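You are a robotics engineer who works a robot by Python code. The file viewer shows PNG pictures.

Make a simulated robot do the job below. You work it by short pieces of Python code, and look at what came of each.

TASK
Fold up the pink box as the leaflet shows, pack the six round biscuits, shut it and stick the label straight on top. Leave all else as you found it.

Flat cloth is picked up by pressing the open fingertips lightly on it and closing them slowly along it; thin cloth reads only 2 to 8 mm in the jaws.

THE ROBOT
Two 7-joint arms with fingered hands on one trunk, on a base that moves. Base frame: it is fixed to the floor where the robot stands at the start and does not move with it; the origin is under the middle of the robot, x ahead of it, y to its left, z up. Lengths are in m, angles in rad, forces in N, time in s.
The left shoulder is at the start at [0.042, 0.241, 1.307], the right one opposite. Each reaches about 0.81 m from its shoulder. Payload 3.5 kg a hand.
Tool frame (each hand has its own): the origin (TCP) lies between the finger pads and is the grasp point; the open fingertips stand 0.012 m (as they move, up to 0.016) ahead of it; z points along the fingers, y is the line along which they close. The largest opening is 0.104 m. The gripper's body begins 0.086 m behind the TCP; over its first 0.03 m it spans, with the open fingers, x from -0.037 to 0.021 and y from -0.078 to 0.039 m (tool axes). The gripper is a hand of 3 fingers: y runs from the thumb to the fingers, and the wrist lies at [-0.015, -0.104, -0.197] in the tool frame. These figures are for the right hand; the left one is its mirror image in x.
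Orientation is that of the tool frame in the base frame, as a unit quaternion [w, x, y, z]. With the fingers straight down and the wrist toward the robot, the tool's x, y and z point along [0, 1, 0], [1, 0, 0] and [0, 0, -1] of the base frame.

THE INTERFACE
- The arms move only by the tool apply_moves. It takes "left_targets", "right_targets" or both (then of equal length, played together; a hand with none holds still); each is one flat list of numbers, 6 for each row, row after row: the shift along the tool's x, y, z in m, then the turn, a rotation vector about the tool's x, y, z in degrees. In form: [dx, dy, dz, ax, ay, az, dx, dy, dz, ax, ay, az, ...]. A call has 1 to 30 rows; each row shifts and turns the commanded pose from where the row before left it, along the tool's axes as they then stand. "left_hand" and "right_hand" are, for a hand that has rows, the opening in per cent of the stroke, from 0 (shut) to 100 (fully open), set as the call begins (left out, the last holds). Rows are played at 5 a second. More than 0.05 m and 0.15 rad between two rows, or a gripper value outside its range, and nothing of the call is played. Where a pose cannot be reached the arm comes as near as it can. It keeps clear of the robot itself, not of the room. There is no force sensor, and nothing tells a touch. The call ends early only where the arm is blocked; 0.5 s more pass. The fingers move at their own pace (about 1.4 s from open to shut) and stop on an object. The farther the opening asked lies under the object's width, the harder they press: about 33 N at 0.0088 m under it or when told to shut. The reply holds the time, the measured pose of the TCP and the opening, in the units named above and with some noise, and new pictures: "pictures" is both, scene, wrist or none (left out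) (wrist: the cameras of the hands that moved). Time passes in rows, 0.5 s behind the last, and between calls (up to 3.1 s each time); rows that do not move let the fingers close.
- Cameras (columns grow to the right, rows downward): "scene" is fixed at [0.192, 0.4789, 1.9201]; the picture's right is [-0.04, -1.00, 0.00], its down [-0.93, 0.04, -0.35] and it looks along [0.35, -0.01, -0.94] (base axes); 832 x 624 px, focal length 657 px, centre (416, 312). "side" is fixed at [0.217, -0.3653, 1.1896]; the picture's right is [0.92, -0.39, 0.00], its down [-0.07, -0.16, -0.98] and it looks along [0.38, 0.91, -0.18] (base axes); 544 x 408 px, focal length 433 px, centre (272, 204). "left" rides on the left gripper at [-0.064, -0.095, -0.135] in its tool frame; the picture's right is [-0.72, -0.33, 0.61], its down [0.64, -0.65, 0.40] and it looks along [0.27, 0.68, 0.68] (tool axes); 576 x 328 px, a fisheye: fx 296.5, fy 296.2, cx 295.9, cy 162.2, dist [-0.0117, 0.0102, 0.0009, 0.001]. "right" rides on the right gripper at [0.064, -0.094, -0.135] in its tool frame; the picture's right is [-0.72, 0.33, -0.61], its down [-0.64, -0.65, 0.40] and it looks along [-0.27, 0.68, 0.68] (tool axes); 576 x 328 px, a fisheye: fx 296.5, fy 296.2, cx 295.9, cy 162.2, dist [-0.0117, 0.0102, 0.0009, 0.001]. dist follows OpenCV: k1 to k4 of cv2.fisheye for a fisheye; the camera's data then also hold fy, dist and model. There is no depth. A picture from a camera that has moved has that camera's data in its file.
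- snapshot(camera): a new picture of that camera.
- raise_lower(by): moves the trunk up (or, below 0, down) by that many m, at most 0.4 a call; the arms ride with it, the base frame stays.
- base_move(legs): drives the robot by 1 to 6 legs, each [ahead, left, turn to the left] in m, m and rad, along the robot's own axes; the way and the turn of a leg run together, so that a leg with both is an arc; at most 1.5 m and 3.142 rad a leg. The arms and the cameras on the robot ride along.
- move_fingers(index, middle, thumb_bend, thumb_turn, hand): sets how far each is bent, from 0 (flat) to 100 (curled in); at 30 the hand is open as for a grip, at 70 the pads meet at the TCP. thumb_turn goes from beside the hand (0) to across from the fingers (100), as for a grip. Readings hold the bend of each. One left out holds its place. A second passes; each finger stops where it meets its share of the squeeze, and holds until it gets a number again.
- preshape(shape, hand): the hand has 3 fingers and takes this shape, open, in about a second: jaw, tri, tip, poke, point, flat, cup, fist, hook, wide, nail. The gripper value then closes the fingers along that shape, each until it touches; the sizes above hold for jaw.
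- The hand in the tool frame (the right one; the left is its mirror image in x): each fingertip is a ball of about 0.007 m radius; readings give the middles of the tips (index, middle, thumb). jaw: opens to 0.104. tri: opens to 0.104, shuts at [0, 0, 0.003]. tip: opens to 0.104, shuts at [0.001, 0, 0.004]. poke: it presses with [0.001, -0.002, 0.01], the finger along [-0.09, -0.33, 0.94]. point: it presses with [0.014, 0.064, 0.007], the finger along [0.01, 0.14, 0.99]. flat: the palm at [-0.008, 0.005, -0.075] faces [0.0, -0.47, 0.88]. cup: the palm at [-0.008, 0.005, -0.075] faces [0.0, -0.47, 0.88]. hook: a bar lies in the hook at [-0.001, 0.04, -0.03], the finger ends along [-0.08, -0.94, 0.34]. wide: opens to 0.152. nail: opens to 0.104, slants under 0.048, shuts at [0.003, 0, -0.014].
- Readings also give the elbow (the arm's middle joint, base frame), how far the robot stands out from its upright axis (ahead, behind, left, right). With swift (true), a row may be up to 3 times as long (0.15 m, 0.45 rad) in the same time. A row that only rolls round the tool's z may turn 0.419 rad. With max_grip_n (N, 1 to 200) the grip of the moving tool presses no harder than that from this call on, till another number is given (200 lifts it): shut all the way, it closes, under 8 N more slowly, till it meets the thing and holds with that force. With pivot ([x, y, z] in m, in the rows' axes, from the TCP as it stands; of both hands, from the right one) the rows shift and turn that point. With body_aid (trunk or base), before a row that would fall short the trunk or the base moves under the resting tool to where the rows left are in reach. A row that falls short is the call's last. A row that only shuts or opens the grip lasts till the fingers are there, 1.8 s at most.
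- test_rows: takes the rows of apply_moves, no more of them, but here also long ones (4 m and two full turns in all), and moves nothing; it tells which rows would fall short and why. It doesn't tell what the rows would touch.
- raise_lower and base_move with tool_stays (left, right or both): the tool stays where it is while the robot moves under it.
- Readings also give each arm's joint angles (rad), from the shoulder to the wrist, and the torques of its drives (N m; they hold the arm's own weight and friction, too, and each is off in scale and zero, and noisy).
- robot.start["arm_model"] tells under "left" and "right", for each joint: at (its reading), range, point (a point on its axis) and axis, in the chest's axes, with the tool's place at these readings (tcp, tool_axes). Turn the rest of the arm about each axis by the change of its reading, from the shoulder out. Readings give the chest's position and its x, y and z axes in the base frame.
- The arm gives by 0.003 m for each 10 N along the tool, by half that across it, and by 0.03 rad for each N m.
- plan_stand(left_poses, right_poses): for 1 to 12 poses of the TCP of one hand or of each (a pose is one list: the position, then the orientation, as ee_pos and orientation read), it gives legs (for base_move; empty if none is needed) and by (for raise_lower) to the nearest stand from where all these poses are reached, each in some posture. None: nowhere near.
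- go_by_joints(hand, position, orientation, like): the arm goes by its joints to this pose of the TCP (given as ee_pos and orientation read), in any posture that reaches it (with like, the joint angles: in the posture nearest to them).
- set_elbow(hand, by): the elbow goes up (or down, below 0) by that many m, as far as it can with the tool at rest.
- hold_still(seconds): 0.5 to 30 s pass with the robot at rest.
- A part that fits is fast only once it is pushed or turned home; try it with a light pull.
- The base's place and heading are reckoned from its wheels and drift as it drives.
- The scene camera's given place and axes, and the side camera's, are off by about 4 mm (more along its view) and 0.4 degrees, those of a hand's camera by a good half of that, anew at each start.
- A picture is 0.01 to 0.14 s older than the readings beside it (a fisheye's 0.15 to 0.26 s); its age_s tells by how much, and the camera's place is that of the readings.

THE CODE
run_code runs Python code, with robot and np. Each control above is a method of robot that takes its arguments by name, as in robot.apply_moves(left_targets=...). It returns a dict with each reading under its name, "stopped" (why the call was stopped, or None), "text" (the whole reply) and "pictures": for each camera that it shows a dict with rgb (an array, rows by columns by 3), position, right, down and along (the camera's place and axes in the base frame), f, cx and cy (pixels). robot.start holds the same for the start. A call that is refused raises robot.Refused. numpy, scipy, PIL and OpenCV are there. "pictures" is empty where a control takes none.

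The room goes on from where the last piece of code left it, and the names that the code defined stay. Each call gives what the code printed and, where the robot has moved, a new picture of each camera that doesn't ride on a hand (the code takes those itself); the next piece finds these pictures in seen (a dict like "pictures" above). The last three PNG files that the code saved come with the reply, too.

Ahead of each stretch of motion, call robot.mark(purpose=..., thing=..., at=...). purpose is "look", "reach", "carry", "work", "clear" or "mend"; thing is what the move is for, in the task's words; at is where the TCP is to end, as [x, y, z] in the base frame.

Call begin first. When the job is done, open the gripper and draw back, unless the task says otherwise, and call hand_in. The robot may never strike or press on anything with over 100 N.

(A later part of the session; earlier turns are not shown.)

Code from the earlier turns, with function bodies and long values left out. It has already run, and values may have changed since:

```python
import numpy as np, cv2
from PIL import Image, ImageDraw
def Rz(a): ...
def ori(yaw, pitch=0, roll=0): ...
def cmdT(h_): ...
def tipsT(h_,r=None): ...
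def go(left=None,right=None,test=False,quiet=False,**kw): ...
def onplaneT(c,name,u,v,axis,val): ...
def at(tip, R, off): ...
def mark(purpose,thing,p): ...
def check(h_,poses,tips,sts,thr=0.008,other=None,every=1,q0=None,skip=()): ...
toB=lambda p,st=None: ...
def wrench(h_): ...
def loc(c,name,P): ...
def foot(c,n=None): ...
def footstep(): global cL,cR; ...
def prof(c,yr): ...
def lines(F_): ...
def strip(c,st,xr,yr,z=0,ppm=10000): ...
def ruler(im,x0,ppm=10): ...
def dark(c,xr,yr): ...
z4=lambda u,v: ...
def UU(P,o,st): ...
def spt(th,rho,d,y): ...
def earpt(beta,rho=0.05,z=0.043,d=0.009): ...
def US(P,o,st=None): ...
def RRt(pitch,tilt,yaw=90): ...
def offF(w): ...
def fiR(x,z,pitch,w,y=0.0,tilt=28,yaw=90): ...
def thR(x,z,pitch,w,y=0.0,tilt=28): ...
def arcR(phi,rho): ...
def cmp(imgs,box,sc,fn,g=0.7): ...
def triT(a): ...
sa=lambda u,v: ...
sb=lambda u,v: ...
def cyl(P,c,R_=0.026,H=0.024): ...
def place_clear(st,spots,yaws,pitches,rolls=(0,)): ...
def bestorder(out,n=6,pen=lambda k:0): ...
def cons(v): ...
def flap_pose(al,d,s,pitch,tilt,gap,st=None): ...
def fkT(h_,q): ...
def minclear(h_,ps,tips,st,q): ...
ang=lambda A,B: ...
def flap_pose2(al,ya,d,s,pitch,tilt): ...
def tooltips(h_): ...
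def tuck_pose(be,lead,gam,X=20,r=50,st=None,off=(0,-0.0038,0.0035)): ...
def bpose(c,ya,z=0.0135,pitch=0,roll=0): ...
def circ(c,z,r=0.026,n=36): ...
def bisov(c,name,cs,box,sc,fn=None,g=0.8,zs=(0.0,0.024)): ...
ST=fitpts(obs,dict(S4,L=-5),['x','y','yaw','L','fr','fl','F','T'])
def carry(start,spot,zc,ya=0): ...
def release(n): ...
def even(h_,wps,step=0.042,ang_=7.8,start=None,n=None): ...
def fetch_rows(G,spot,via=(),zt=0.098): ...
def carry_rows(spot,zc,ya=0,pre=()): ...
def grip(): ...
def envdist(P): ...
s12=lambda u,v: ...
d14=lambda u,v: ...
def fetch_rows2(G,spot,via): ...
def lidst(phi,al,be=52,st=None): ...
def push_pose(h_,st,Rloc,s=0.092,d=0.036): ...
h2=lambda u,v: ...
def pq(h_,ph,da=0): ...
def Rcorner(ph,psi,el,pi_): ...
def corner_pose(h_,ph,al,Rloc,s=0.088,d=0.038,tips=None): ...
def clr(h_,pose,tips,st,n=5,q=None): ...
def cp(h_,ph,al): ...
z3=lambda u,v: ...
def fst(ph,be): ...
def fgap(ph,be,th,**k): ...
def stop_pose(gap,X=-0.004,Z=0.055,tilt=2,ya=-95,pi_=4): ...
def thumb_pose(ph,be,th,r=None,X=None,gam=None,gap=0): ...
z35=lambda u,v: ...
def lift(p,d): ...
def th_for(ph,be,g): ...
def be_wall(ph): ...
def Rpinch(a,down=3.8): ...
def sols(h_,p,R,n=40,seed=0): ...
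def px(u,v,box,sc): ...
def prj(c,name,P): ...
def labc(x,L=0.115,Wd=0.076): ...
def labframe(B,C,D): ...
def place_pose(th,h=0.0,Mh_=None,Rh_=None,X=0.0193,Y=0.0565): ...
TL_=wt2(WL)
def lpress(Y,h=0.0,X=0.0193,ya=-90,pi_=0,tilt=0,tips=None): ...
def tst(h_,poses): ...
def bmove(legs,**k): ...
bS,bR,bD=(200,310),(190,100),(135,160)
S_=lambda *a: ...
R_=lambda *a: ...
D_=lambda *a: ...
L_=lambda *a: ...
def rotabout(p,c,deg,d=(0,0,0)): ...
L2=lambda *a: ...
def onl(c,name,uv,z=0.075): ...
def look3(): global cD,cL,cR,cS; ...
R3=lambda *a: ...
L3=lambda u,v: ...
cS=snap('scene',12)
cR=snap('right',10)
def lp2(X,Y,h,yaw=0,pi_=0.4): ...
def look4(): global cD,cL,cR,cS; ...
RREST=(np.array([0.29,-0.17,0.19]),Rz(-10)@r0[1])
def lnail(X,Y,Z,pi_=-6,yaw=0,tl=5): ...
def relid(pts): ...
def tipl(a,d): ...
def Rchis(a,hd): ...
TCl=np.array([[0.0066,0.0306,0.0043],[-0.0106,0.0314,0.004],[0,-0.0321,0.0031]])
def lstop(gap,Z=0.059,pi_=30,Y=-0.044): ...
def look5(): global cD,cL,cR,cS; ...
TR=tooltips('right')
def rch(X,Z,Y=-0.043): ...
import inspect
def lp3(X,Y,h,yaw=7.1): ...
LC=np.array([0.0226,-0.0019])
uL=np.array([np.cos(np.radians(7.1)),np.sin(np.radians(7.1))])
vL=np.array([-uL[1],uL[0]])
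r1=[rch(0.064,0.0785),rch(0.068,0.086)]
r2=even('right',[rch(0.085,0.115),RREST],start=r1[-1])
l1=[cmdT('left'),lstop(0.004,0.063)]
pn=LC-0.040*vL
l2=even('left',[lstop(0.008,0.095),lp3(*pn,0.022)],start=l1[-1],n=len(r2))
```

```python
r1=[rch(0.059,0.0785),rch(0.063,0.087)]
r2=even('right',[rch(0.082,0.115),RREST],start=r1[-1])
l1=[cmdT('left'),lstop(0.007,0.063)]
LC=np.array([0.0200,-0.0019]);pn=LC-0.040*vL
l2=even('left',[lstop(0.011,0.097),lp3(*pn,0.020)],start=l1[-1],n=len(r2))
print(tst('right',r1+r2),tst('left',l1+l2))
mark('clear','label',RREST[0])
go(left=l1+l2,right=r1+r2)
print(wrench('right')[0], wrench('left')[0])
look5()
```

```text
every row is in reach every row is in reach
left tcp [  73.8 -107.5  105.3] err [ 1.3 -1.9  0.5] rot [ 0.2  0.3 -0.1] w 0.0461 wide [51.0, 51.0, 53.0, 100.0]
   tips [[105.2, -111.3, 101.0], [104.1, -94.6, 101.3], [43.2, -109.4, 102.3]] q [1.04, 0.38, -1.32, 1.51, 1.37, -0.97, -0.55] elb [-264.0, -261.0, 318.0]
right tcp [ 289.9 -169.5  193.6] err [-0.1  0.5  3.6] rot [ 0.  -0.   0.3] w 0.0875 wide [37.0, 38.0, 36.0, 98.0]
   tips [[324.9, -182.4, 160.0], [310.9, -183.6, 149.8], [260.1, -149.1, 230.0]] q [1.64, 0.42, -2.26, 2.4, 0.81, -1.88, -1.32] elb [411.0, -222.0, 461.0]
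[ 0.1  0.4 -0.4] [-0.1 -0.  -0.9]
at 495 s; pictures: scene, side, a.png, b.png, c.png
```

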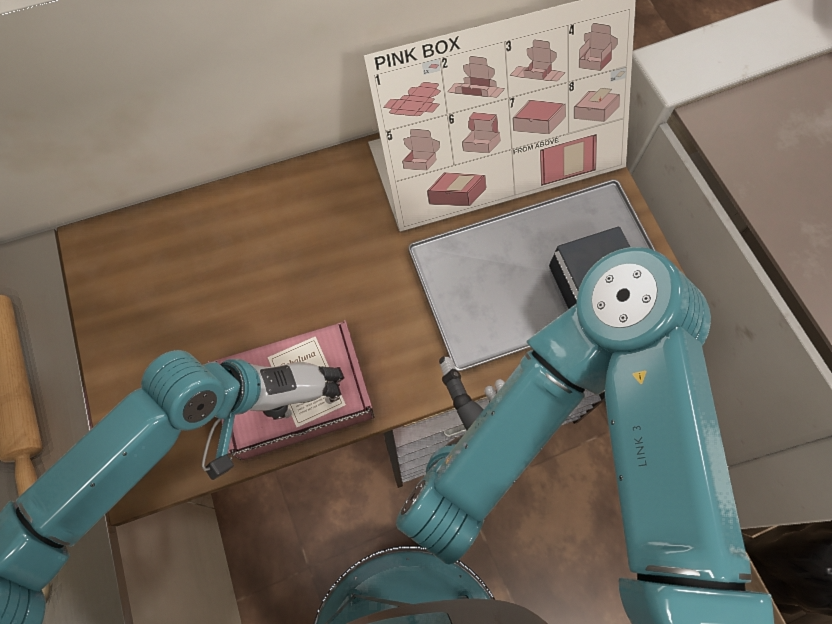

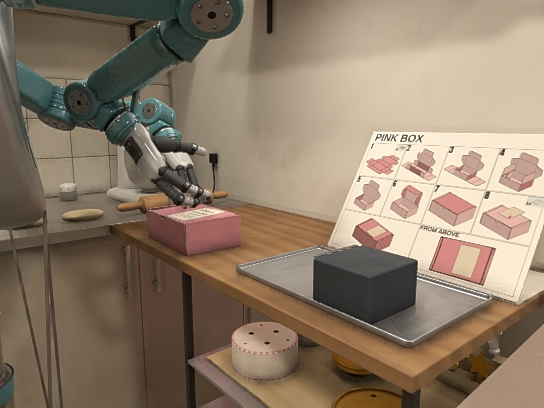

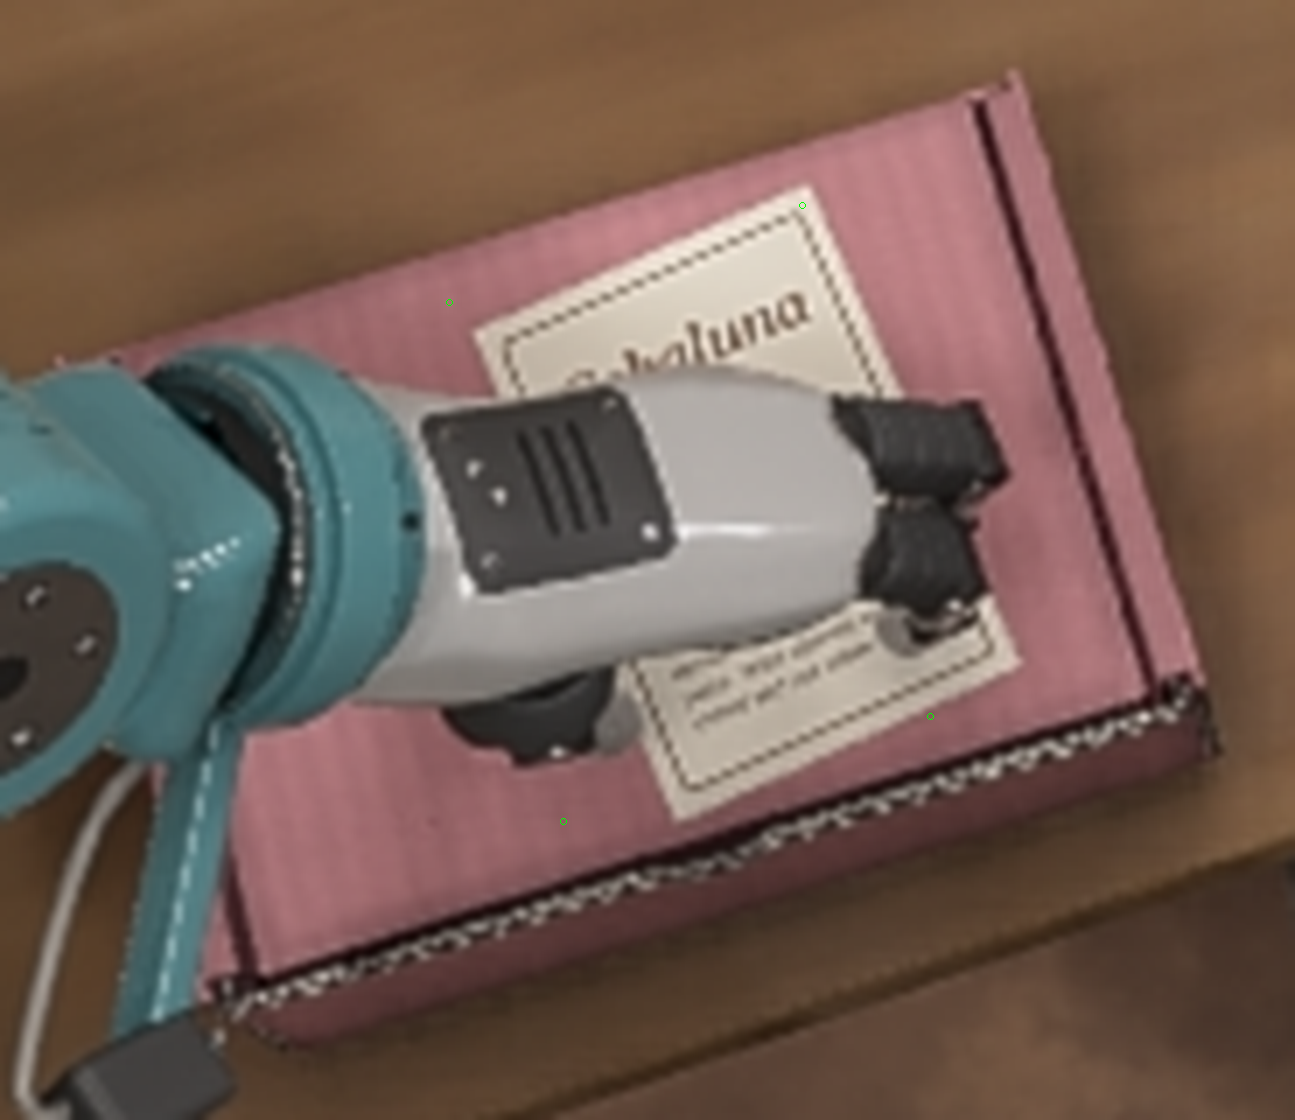

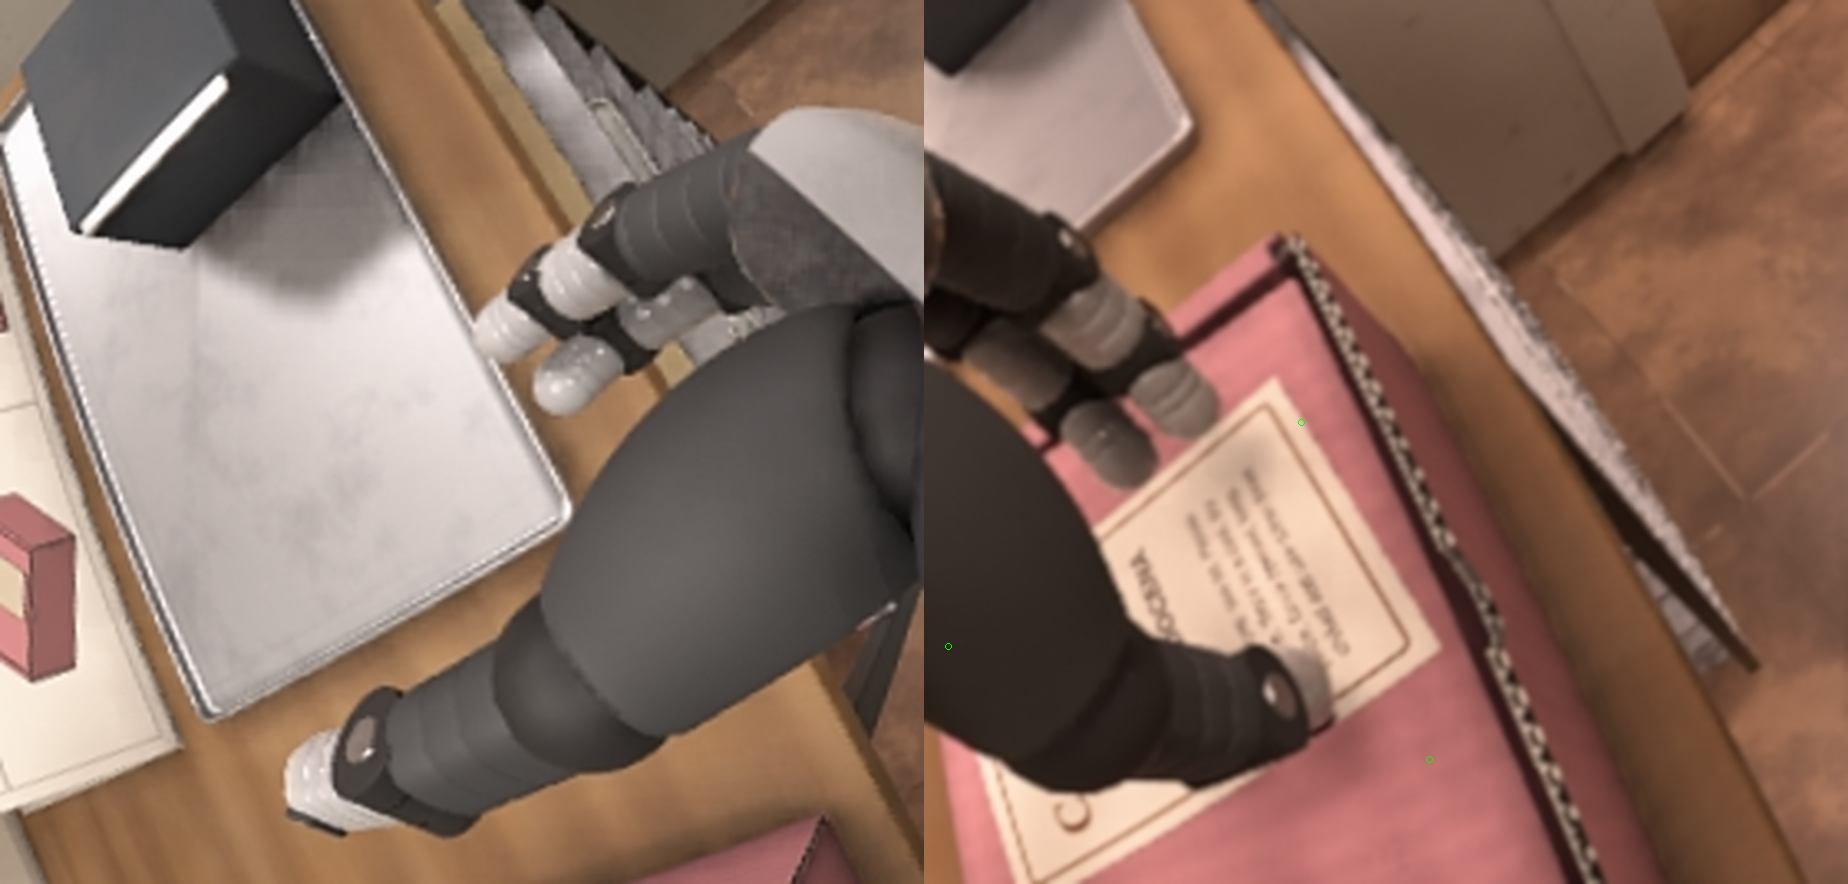

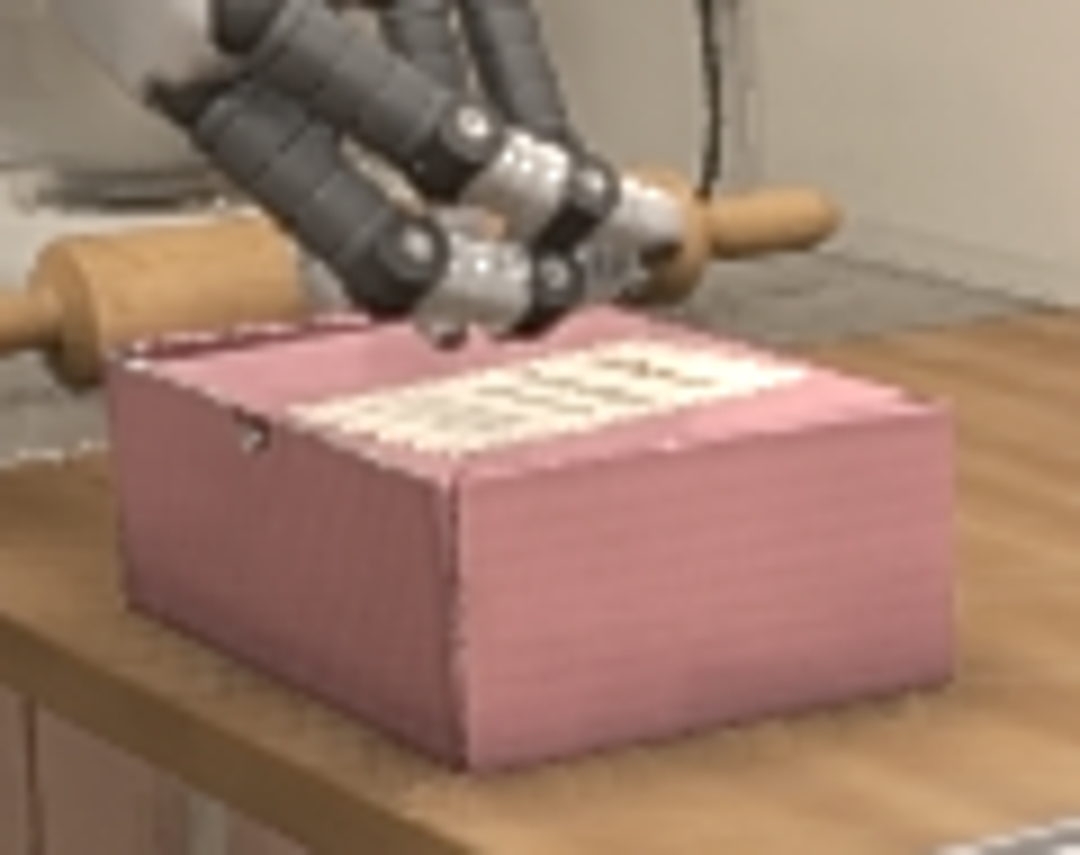

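```python
def W(u,v,z): return onplaneT(cS,'scene',*px(u,v,bS,7),2,z)[:2]
Cc,Bc,Ac,Dc=W(472,331,0.0745),W(808,184,0.0745),W(1023,663,0.0725),W(677,823,0.0725)
a_=lambda p,q: np.degrees(np.arctan2(*(q-p)[::-1]))
print('label',[np.round(p*1000,1) for p in (Cc,Bc,Ac,Dc)])
print('label edges',a_(Cc,Bc),a_(Dc,Ac),a_(Dc,Cc)-90,a_(Ac,Bc)-90)
print('box: back edge',a_(W(130,353,0.0745),W(970,93,0.0745)),'right slit',a_(W(1155,697,0.074),W(978,100,0.0745))-90,'right outer',a_(W(1203,680,0.075),W(1019,72,0.075))-90,'front',a_(W(250,983,0.072),W(1150,705,0.072)))
print([np.round(W(*p)*1000,1) for p in [(1203,680,0.075),(1019,72,0.075),(205,1000,0.075)]])
Image.fromarray(cS['rgb'][0:240,360:650]).resize((1450,1200),Image.LANCZOS).save('a.png')
```

```text
label [array([ 36.5, -11. ]), array([112.7,  -3.3]), array([ 125.1, -117.6]), array([  48.7, -125.6])]
label edges 5.805724187612238 6.035486278971788 6.0739392557887015 6.148603961179376
box: back edge -1.0839871082889652 right slit -1.719325474721657 right outer -1.6145800249815494 front -2.009219331650403
[array([ 159. , -133.9]), array([162.9,   5.8]), array([ -50. , -128.9])]
at 495 s; pictures: a.png
```

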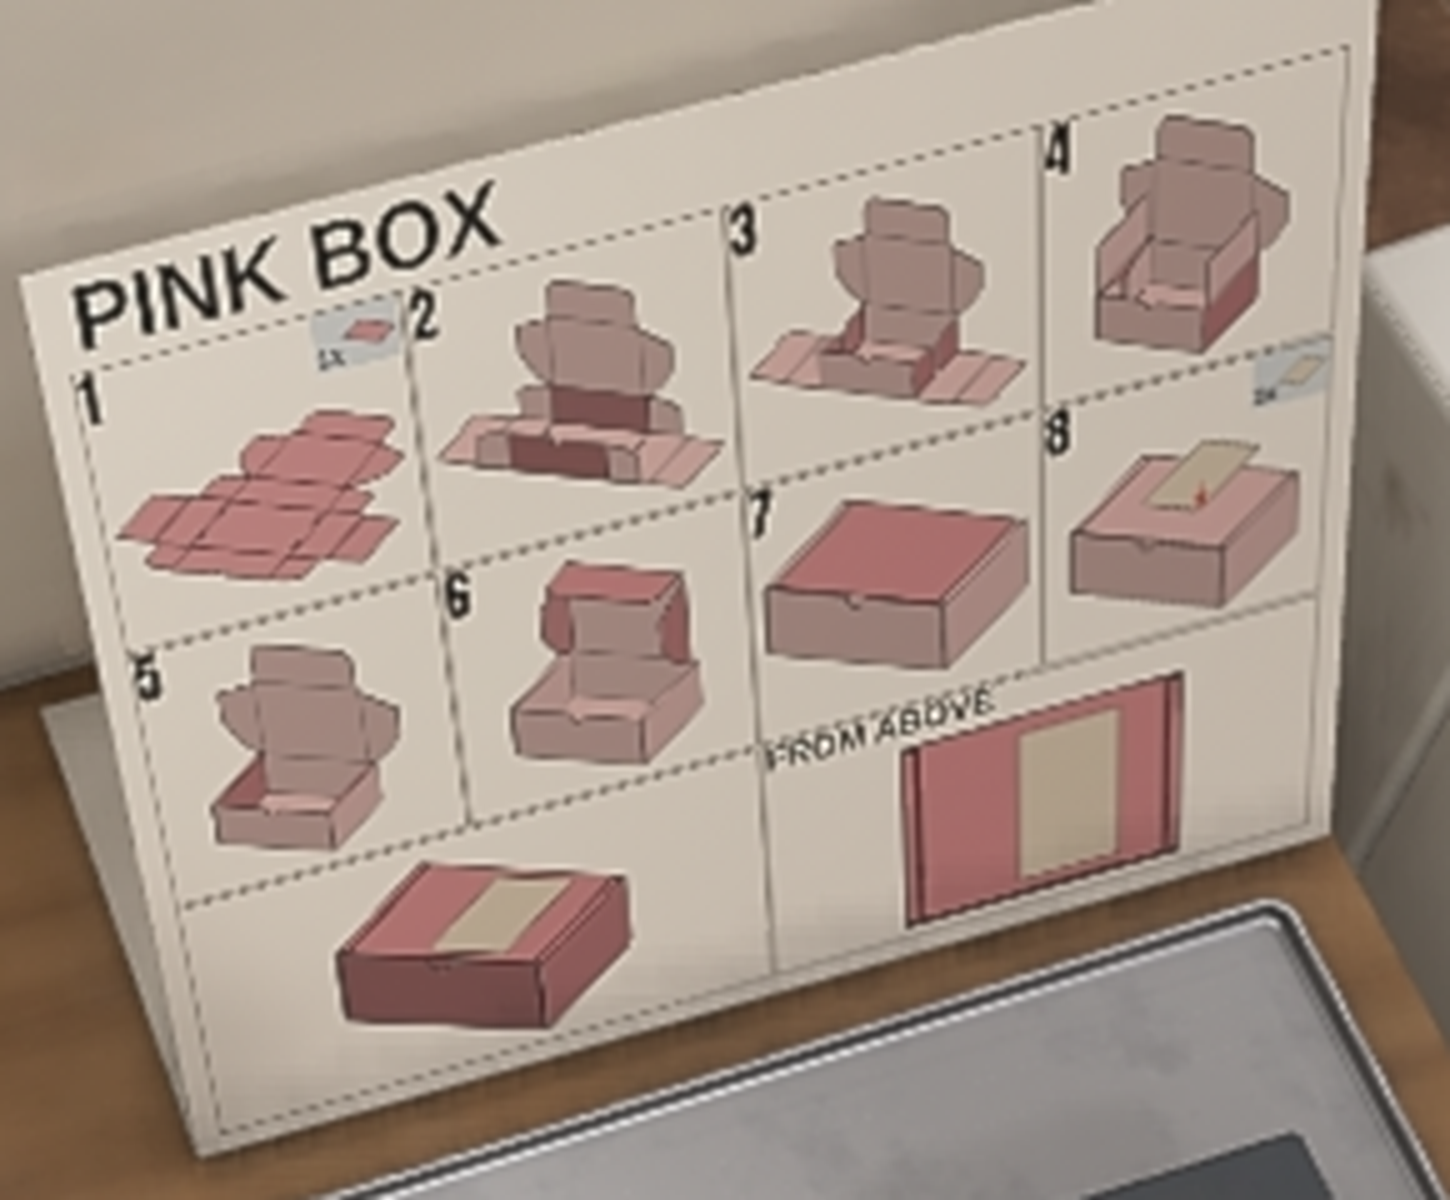

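```python
LT=(Cc+Bc+Ac+Dc)/4;yl=6.0;RL_=Rz(yl) if abs(Rz(90)[0,0])<1e-6 else Rz(np.radians(yl))
print(np.round(RL_,3),LT)
TP=np.array(tooltips('left'));print(TP)
def pat(u,v,h,pi_=1.8):
    R=RL_@ori(-90,pi_);mid=(TP[:2].mean(0)+TP[2])/2*[-1,1,1]
    p=np.r_[LT,0.074+0.0072+h+0.018*v]+RL_@np.array([u,v,0])
    return at(p,R,mid)
p=pat(0,-0.039,-0.0062);print([np.round((p[0]+p[1]@(t*[-1,1,1]))*1000,1) for t in TP])
rows=[pat(0,-0.039,0.008),pat(0,-0.039,0.0),pat(0,-0.039,-0.004),p,p]
mark('work','label',p[0])
go(left=rows)
print(wrench('left')[0])
look5()
```

```text
[[ 0.995 -0.105  0.   ]
 [ 0.105  0.995  0.   ]
 [ 0.     0.     1.   ]] [ 0.0807 -0.0644]
[[ 0.0059  0.031   0.0046]
 [-0.0108  0.031   0.0043]
 [-0.0001 -0.0307  0.0027]]
[array([ 116.3, -107.1,   74.2]), array([114.5, -90.5,  74.5]), array([  54.2, -107.6,   74.2])]
left tcp [  86.4 -105.3   83.3] err [ 1.7 -0.8  5.4] rot [0.4 0.4 0.1] w 0.0477 wide [51.0, 51.0, 51.0, 100.0]
   tips [[117.9, -107.8, 79.5], [116.2, -91.2, 79.9], [55.2, -109.0, 79.3]] q [1.0, 0.35, -1.33, 1.45, 1.33, -0.91, -0.54] elb [-250.0, -261.0, 308.0]
[  1.3   2.2 -13.2]
at 496 s; pictures: scene, side, a.png, b.png, c.png
```

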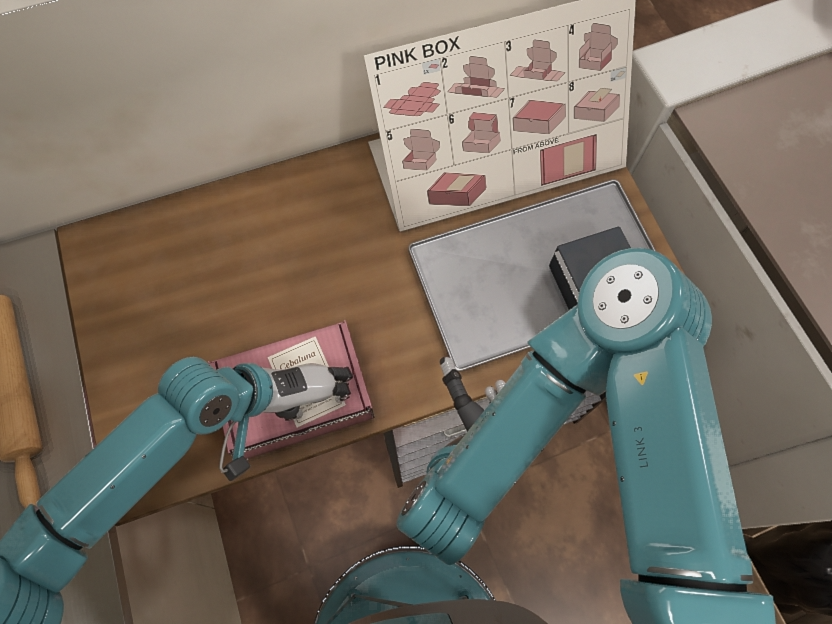

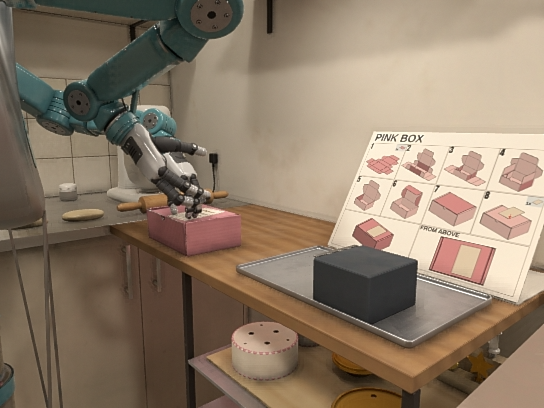

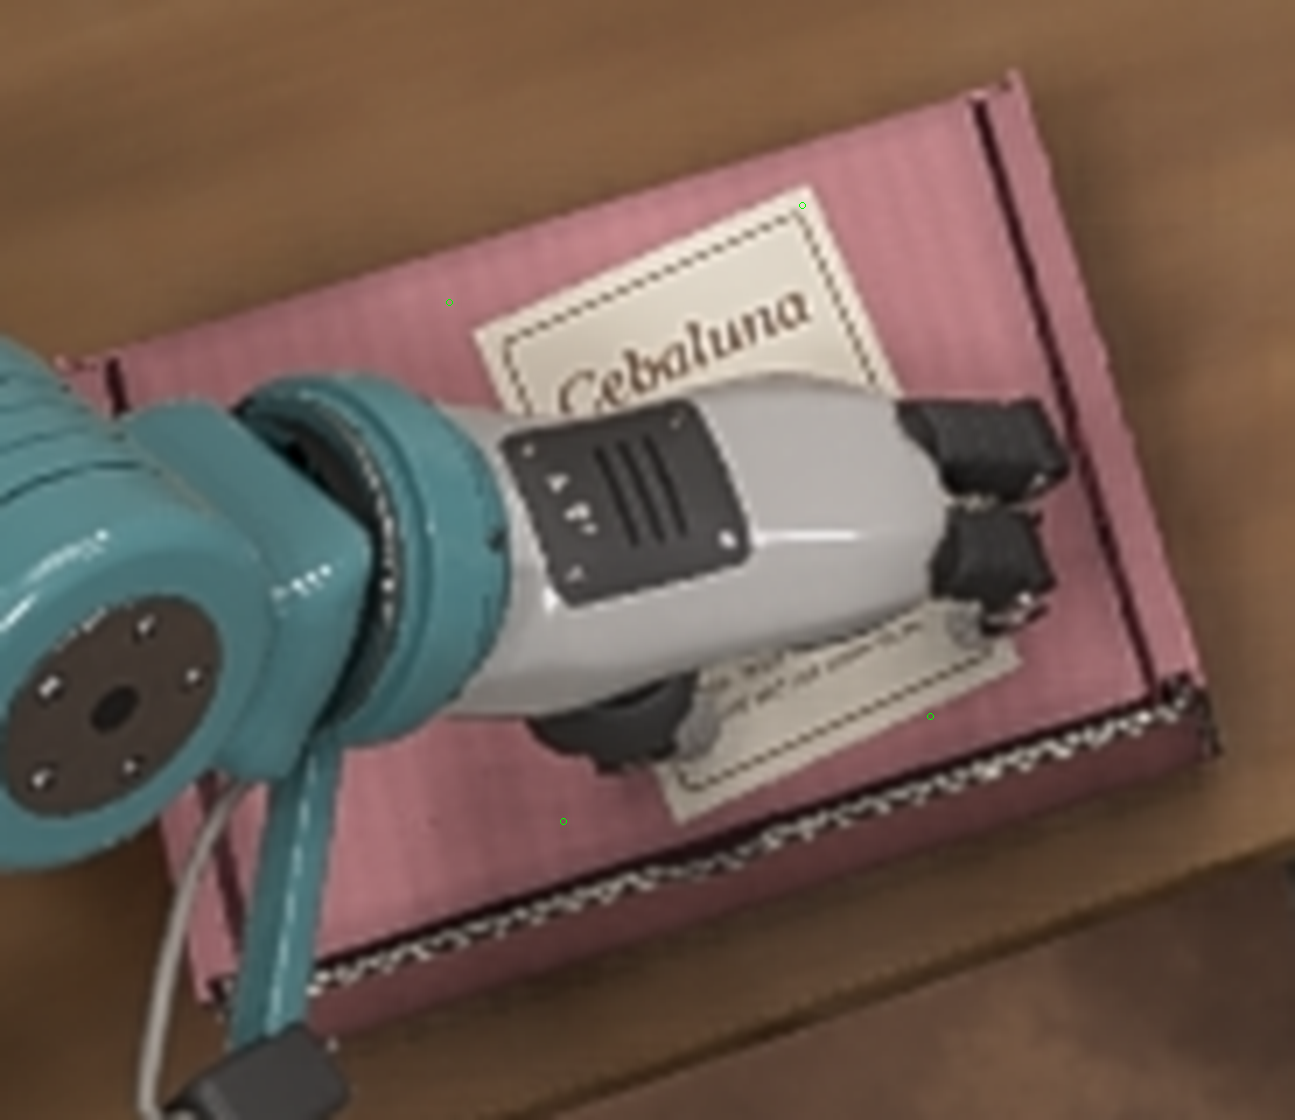

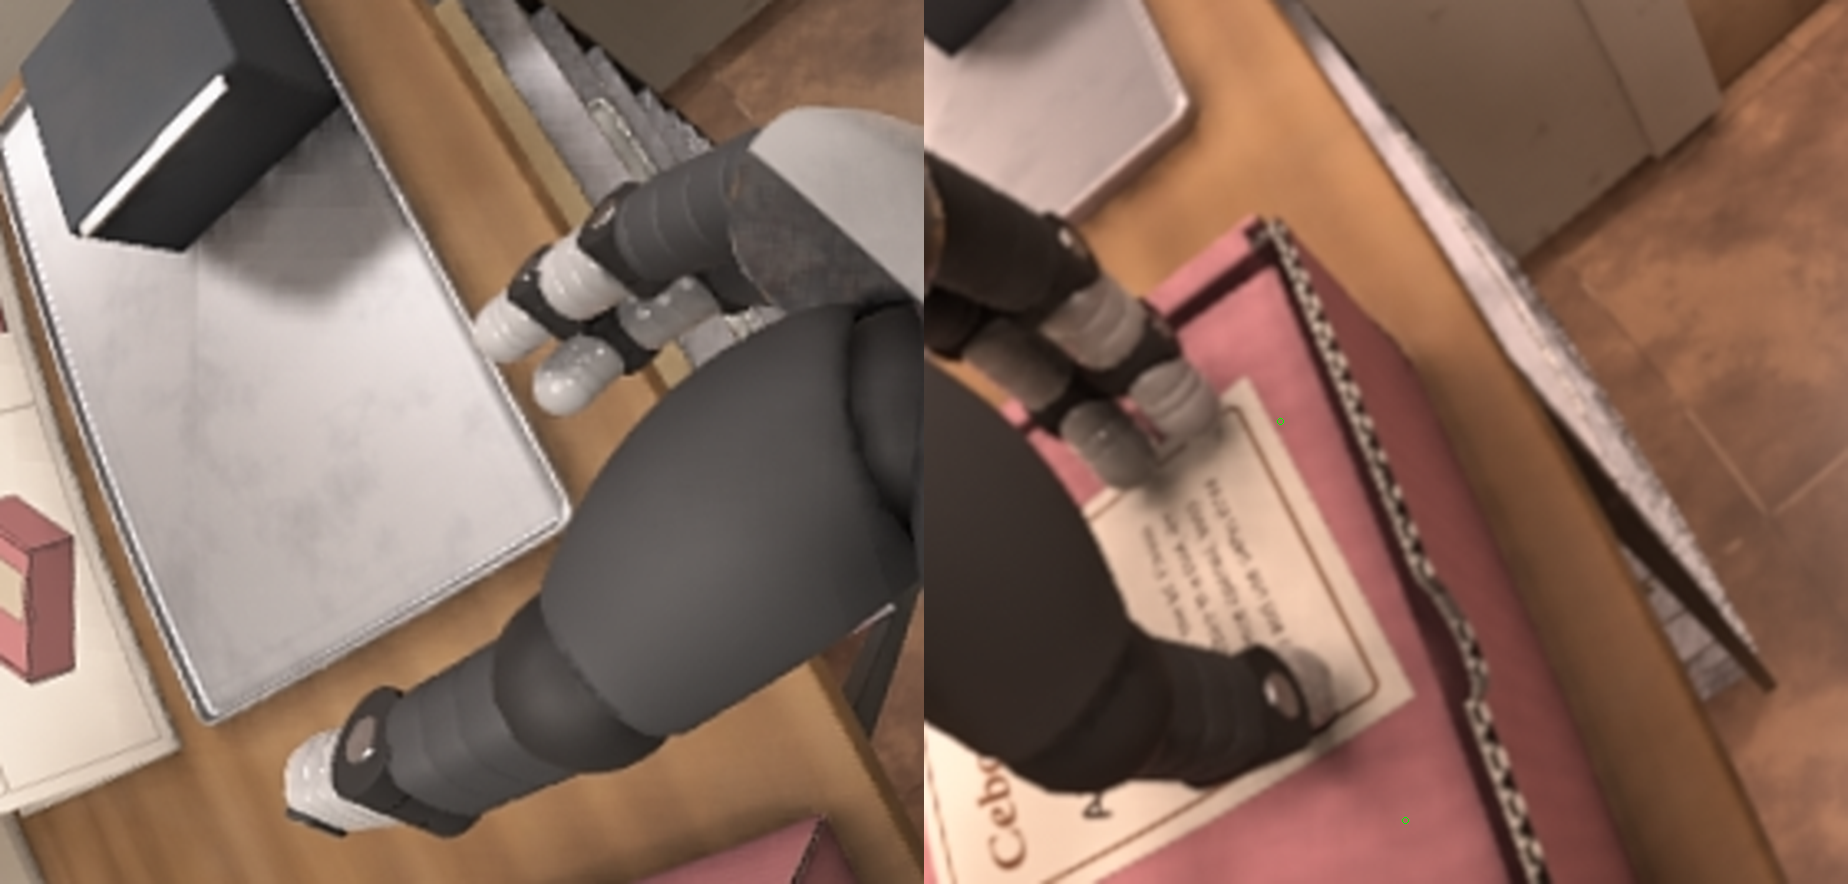

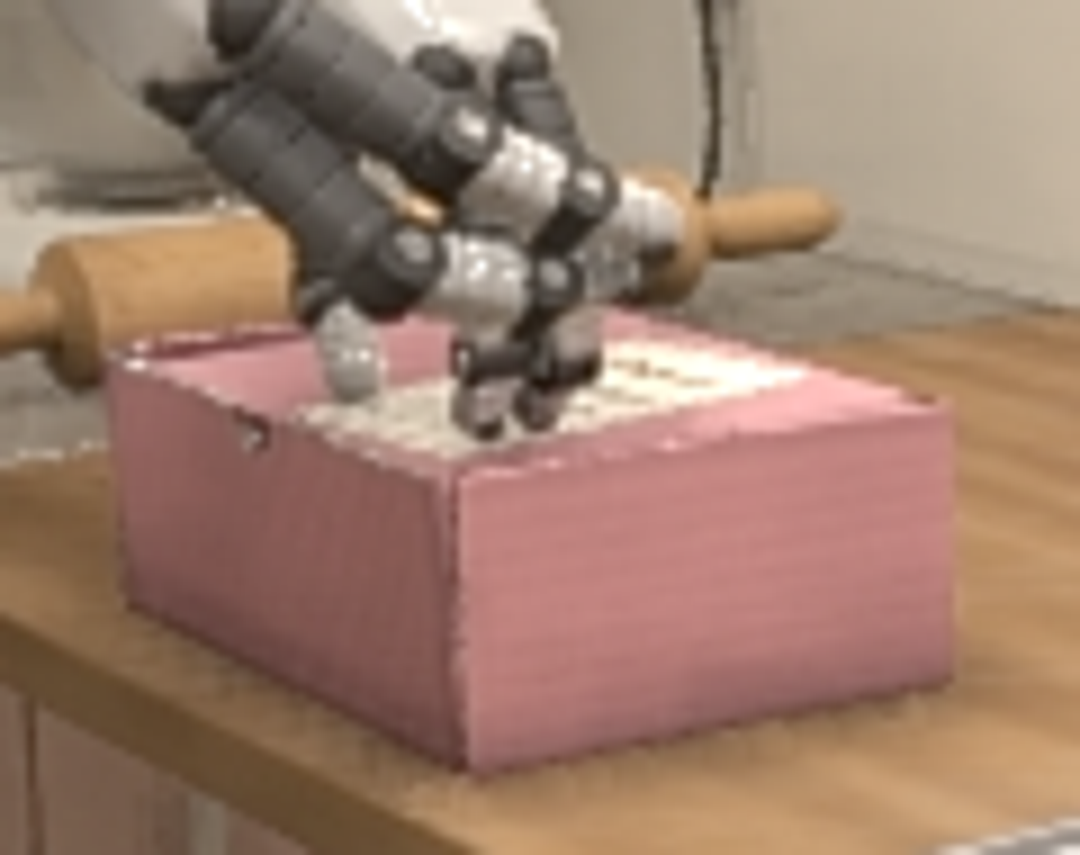

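```python
def hop(a,b,h=-0.005):
    a=np.array(a);b=np.array(b)
    return [pat(*a,0.006),pat(*(a+0.3*(b-a)),0.012),pat(*(a+0.88*(b-a)),0.011),pat(*b,0.002),pat(*b,h),pat(*b,h)]
P0,P1,P2,P3,P4=(0,-0.039),(-0.002,0.0),(-0.002,0.039),(-0.032,0.019),(-0.032,-0.020)
rows=hop(P0,P1)+hop(P1,P2,-0.0045)
print(tst('left',rows+hop(P2,P3)+hop(P3,P4)))
mark('work','label',rows[-1][0])
go(left=rows)
print(wrench('left')[0])
look5()
```

```text
every row is in reach
left tcp [ 75.8 -26.6  85.6] err [1.2 0.5 4.6] rot [-0.  -0.1 -0. ] w 0.0487 wide [51.0, 51.0, 50.0, 100.0]
   tips [[107.4, -29.2, 82.0], [105.6, -12.6, 82.3], [42.8, -30.6, 81.7]] q [1.06, 0.18, -1.22, 0.99, 1.52, -0.99, -0.91] elb [-203.0, -242.0, 322.0]
[ 1.4  0.9 -9.7]
at 499 s; pictures: scene, side, a.png, b.png, c.png
```

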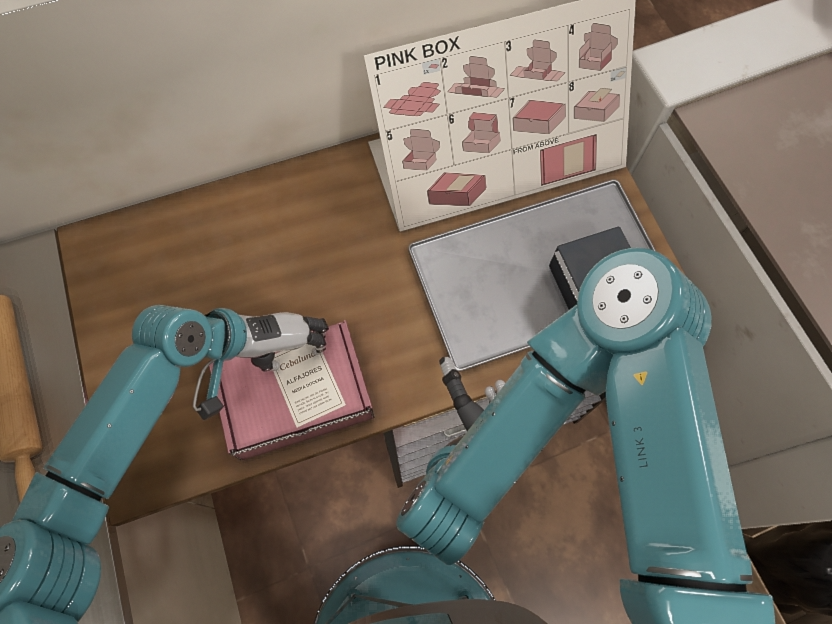

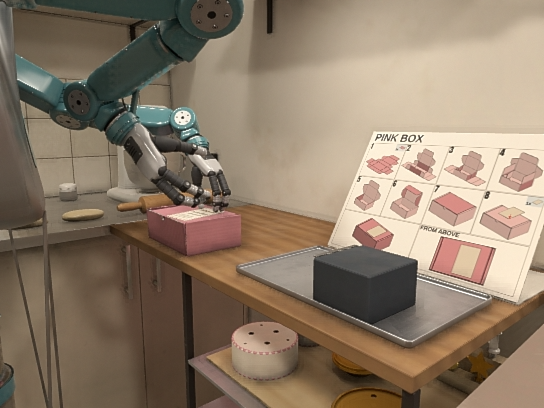

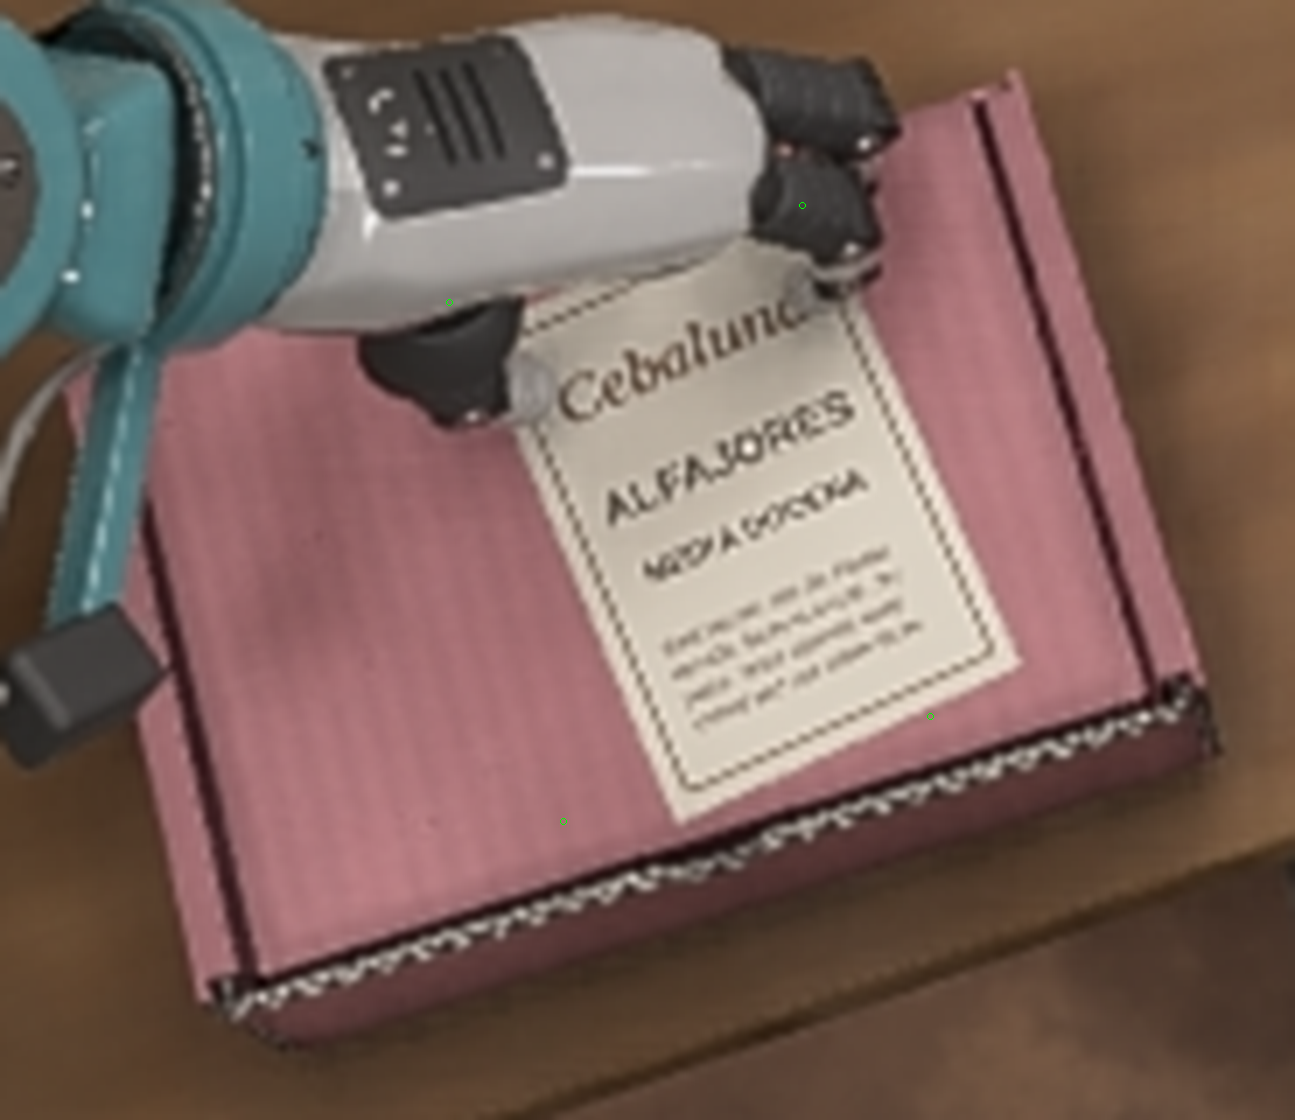

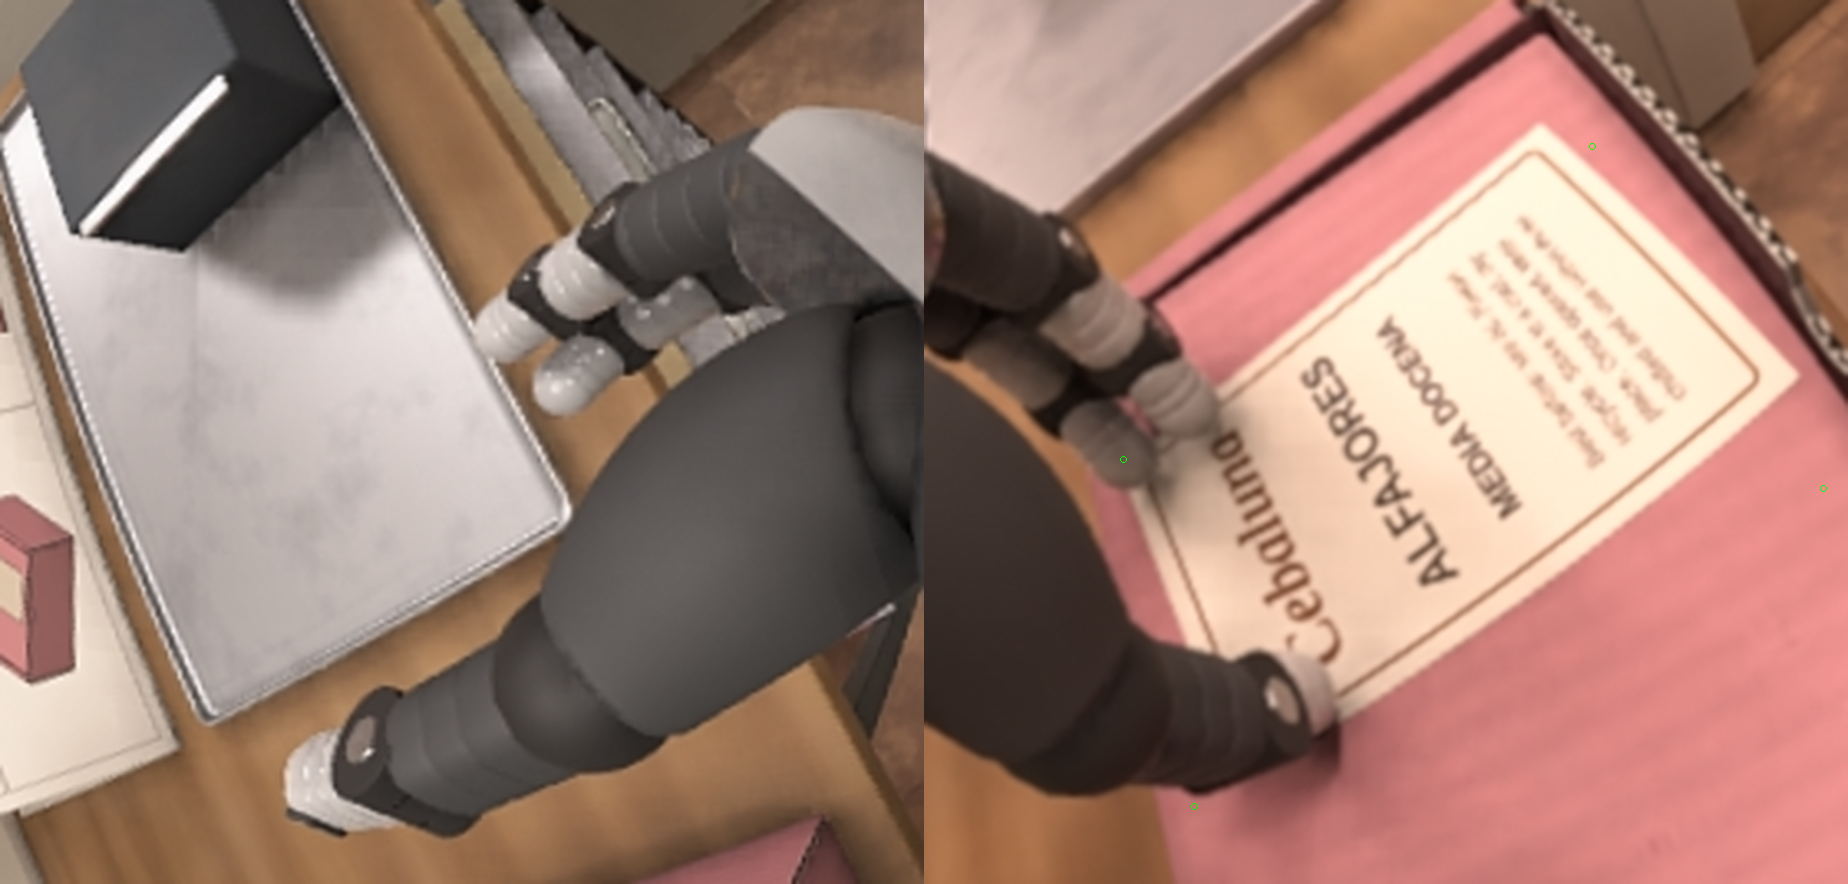

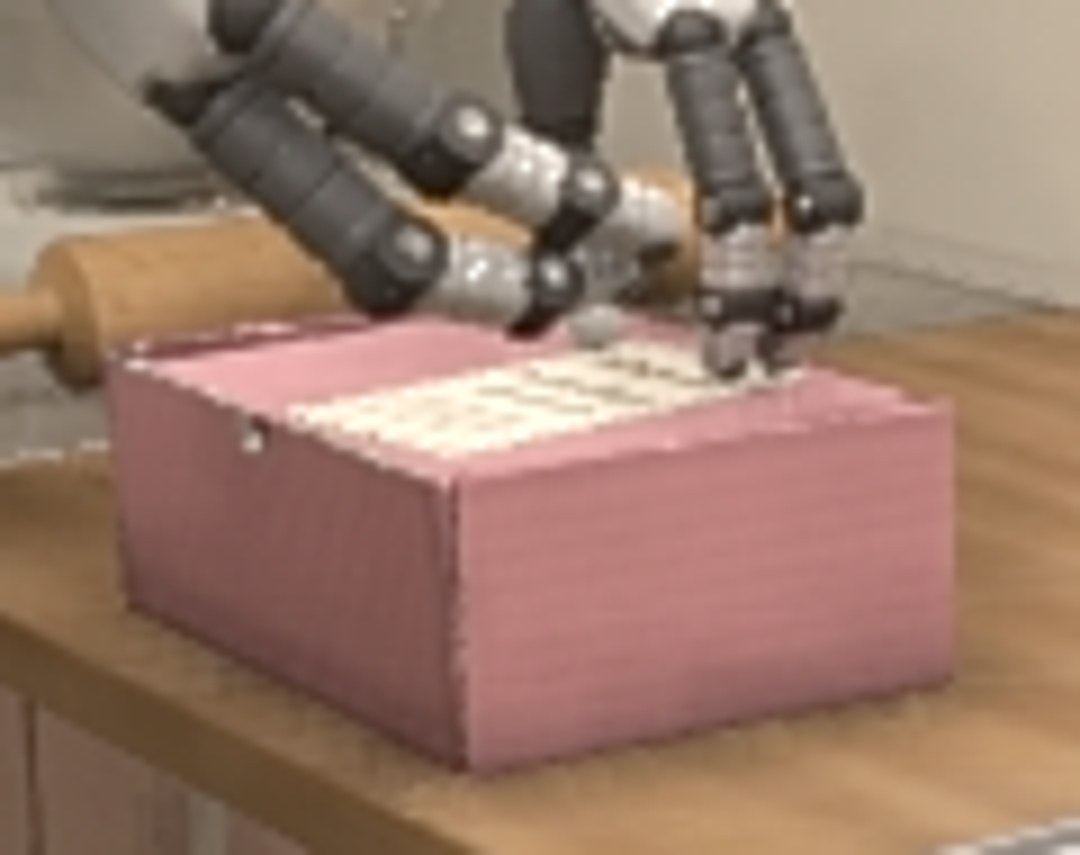

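```python
rows=hop(P2,P3)+hop(P3,P4,-0.0055)
mark('work','label',rows[-1][0])
go(left=rows)
print(wrench('left')[0])
LEND=(np.array([-0.11,-0.15,0.19]),Rz(15)@ori(-90,15))
back=even('left',[pat(*P4,0.035),LEND],start=pat(*P4,0.010))
back=[pat(*P4,0.010)]+back
print(len(back),tst('left',back))
look5()
```

```text
left tcp [ 50.  -90.4  82.7] err [-0.8 -1.5  3.8] rot [0.3 0.  0.1] w 0.0484 wide [51.0, 51.0, 50.0, 100.0]
   tips [[81.6, -92.9, 79.1], [80.7, -76.2, 79.3], [17.1, -94.5, 78.8]] q [0.99, 0.41, -1.28, 1.42, 1.41, -0.93, -0.66] elb [-268.0, -267.0, 311.0]
[ 1.   0.2 -9.7]
7 every row is in reach
at 501 s; pictures: scene, side, a.png, b.png, c.png
```

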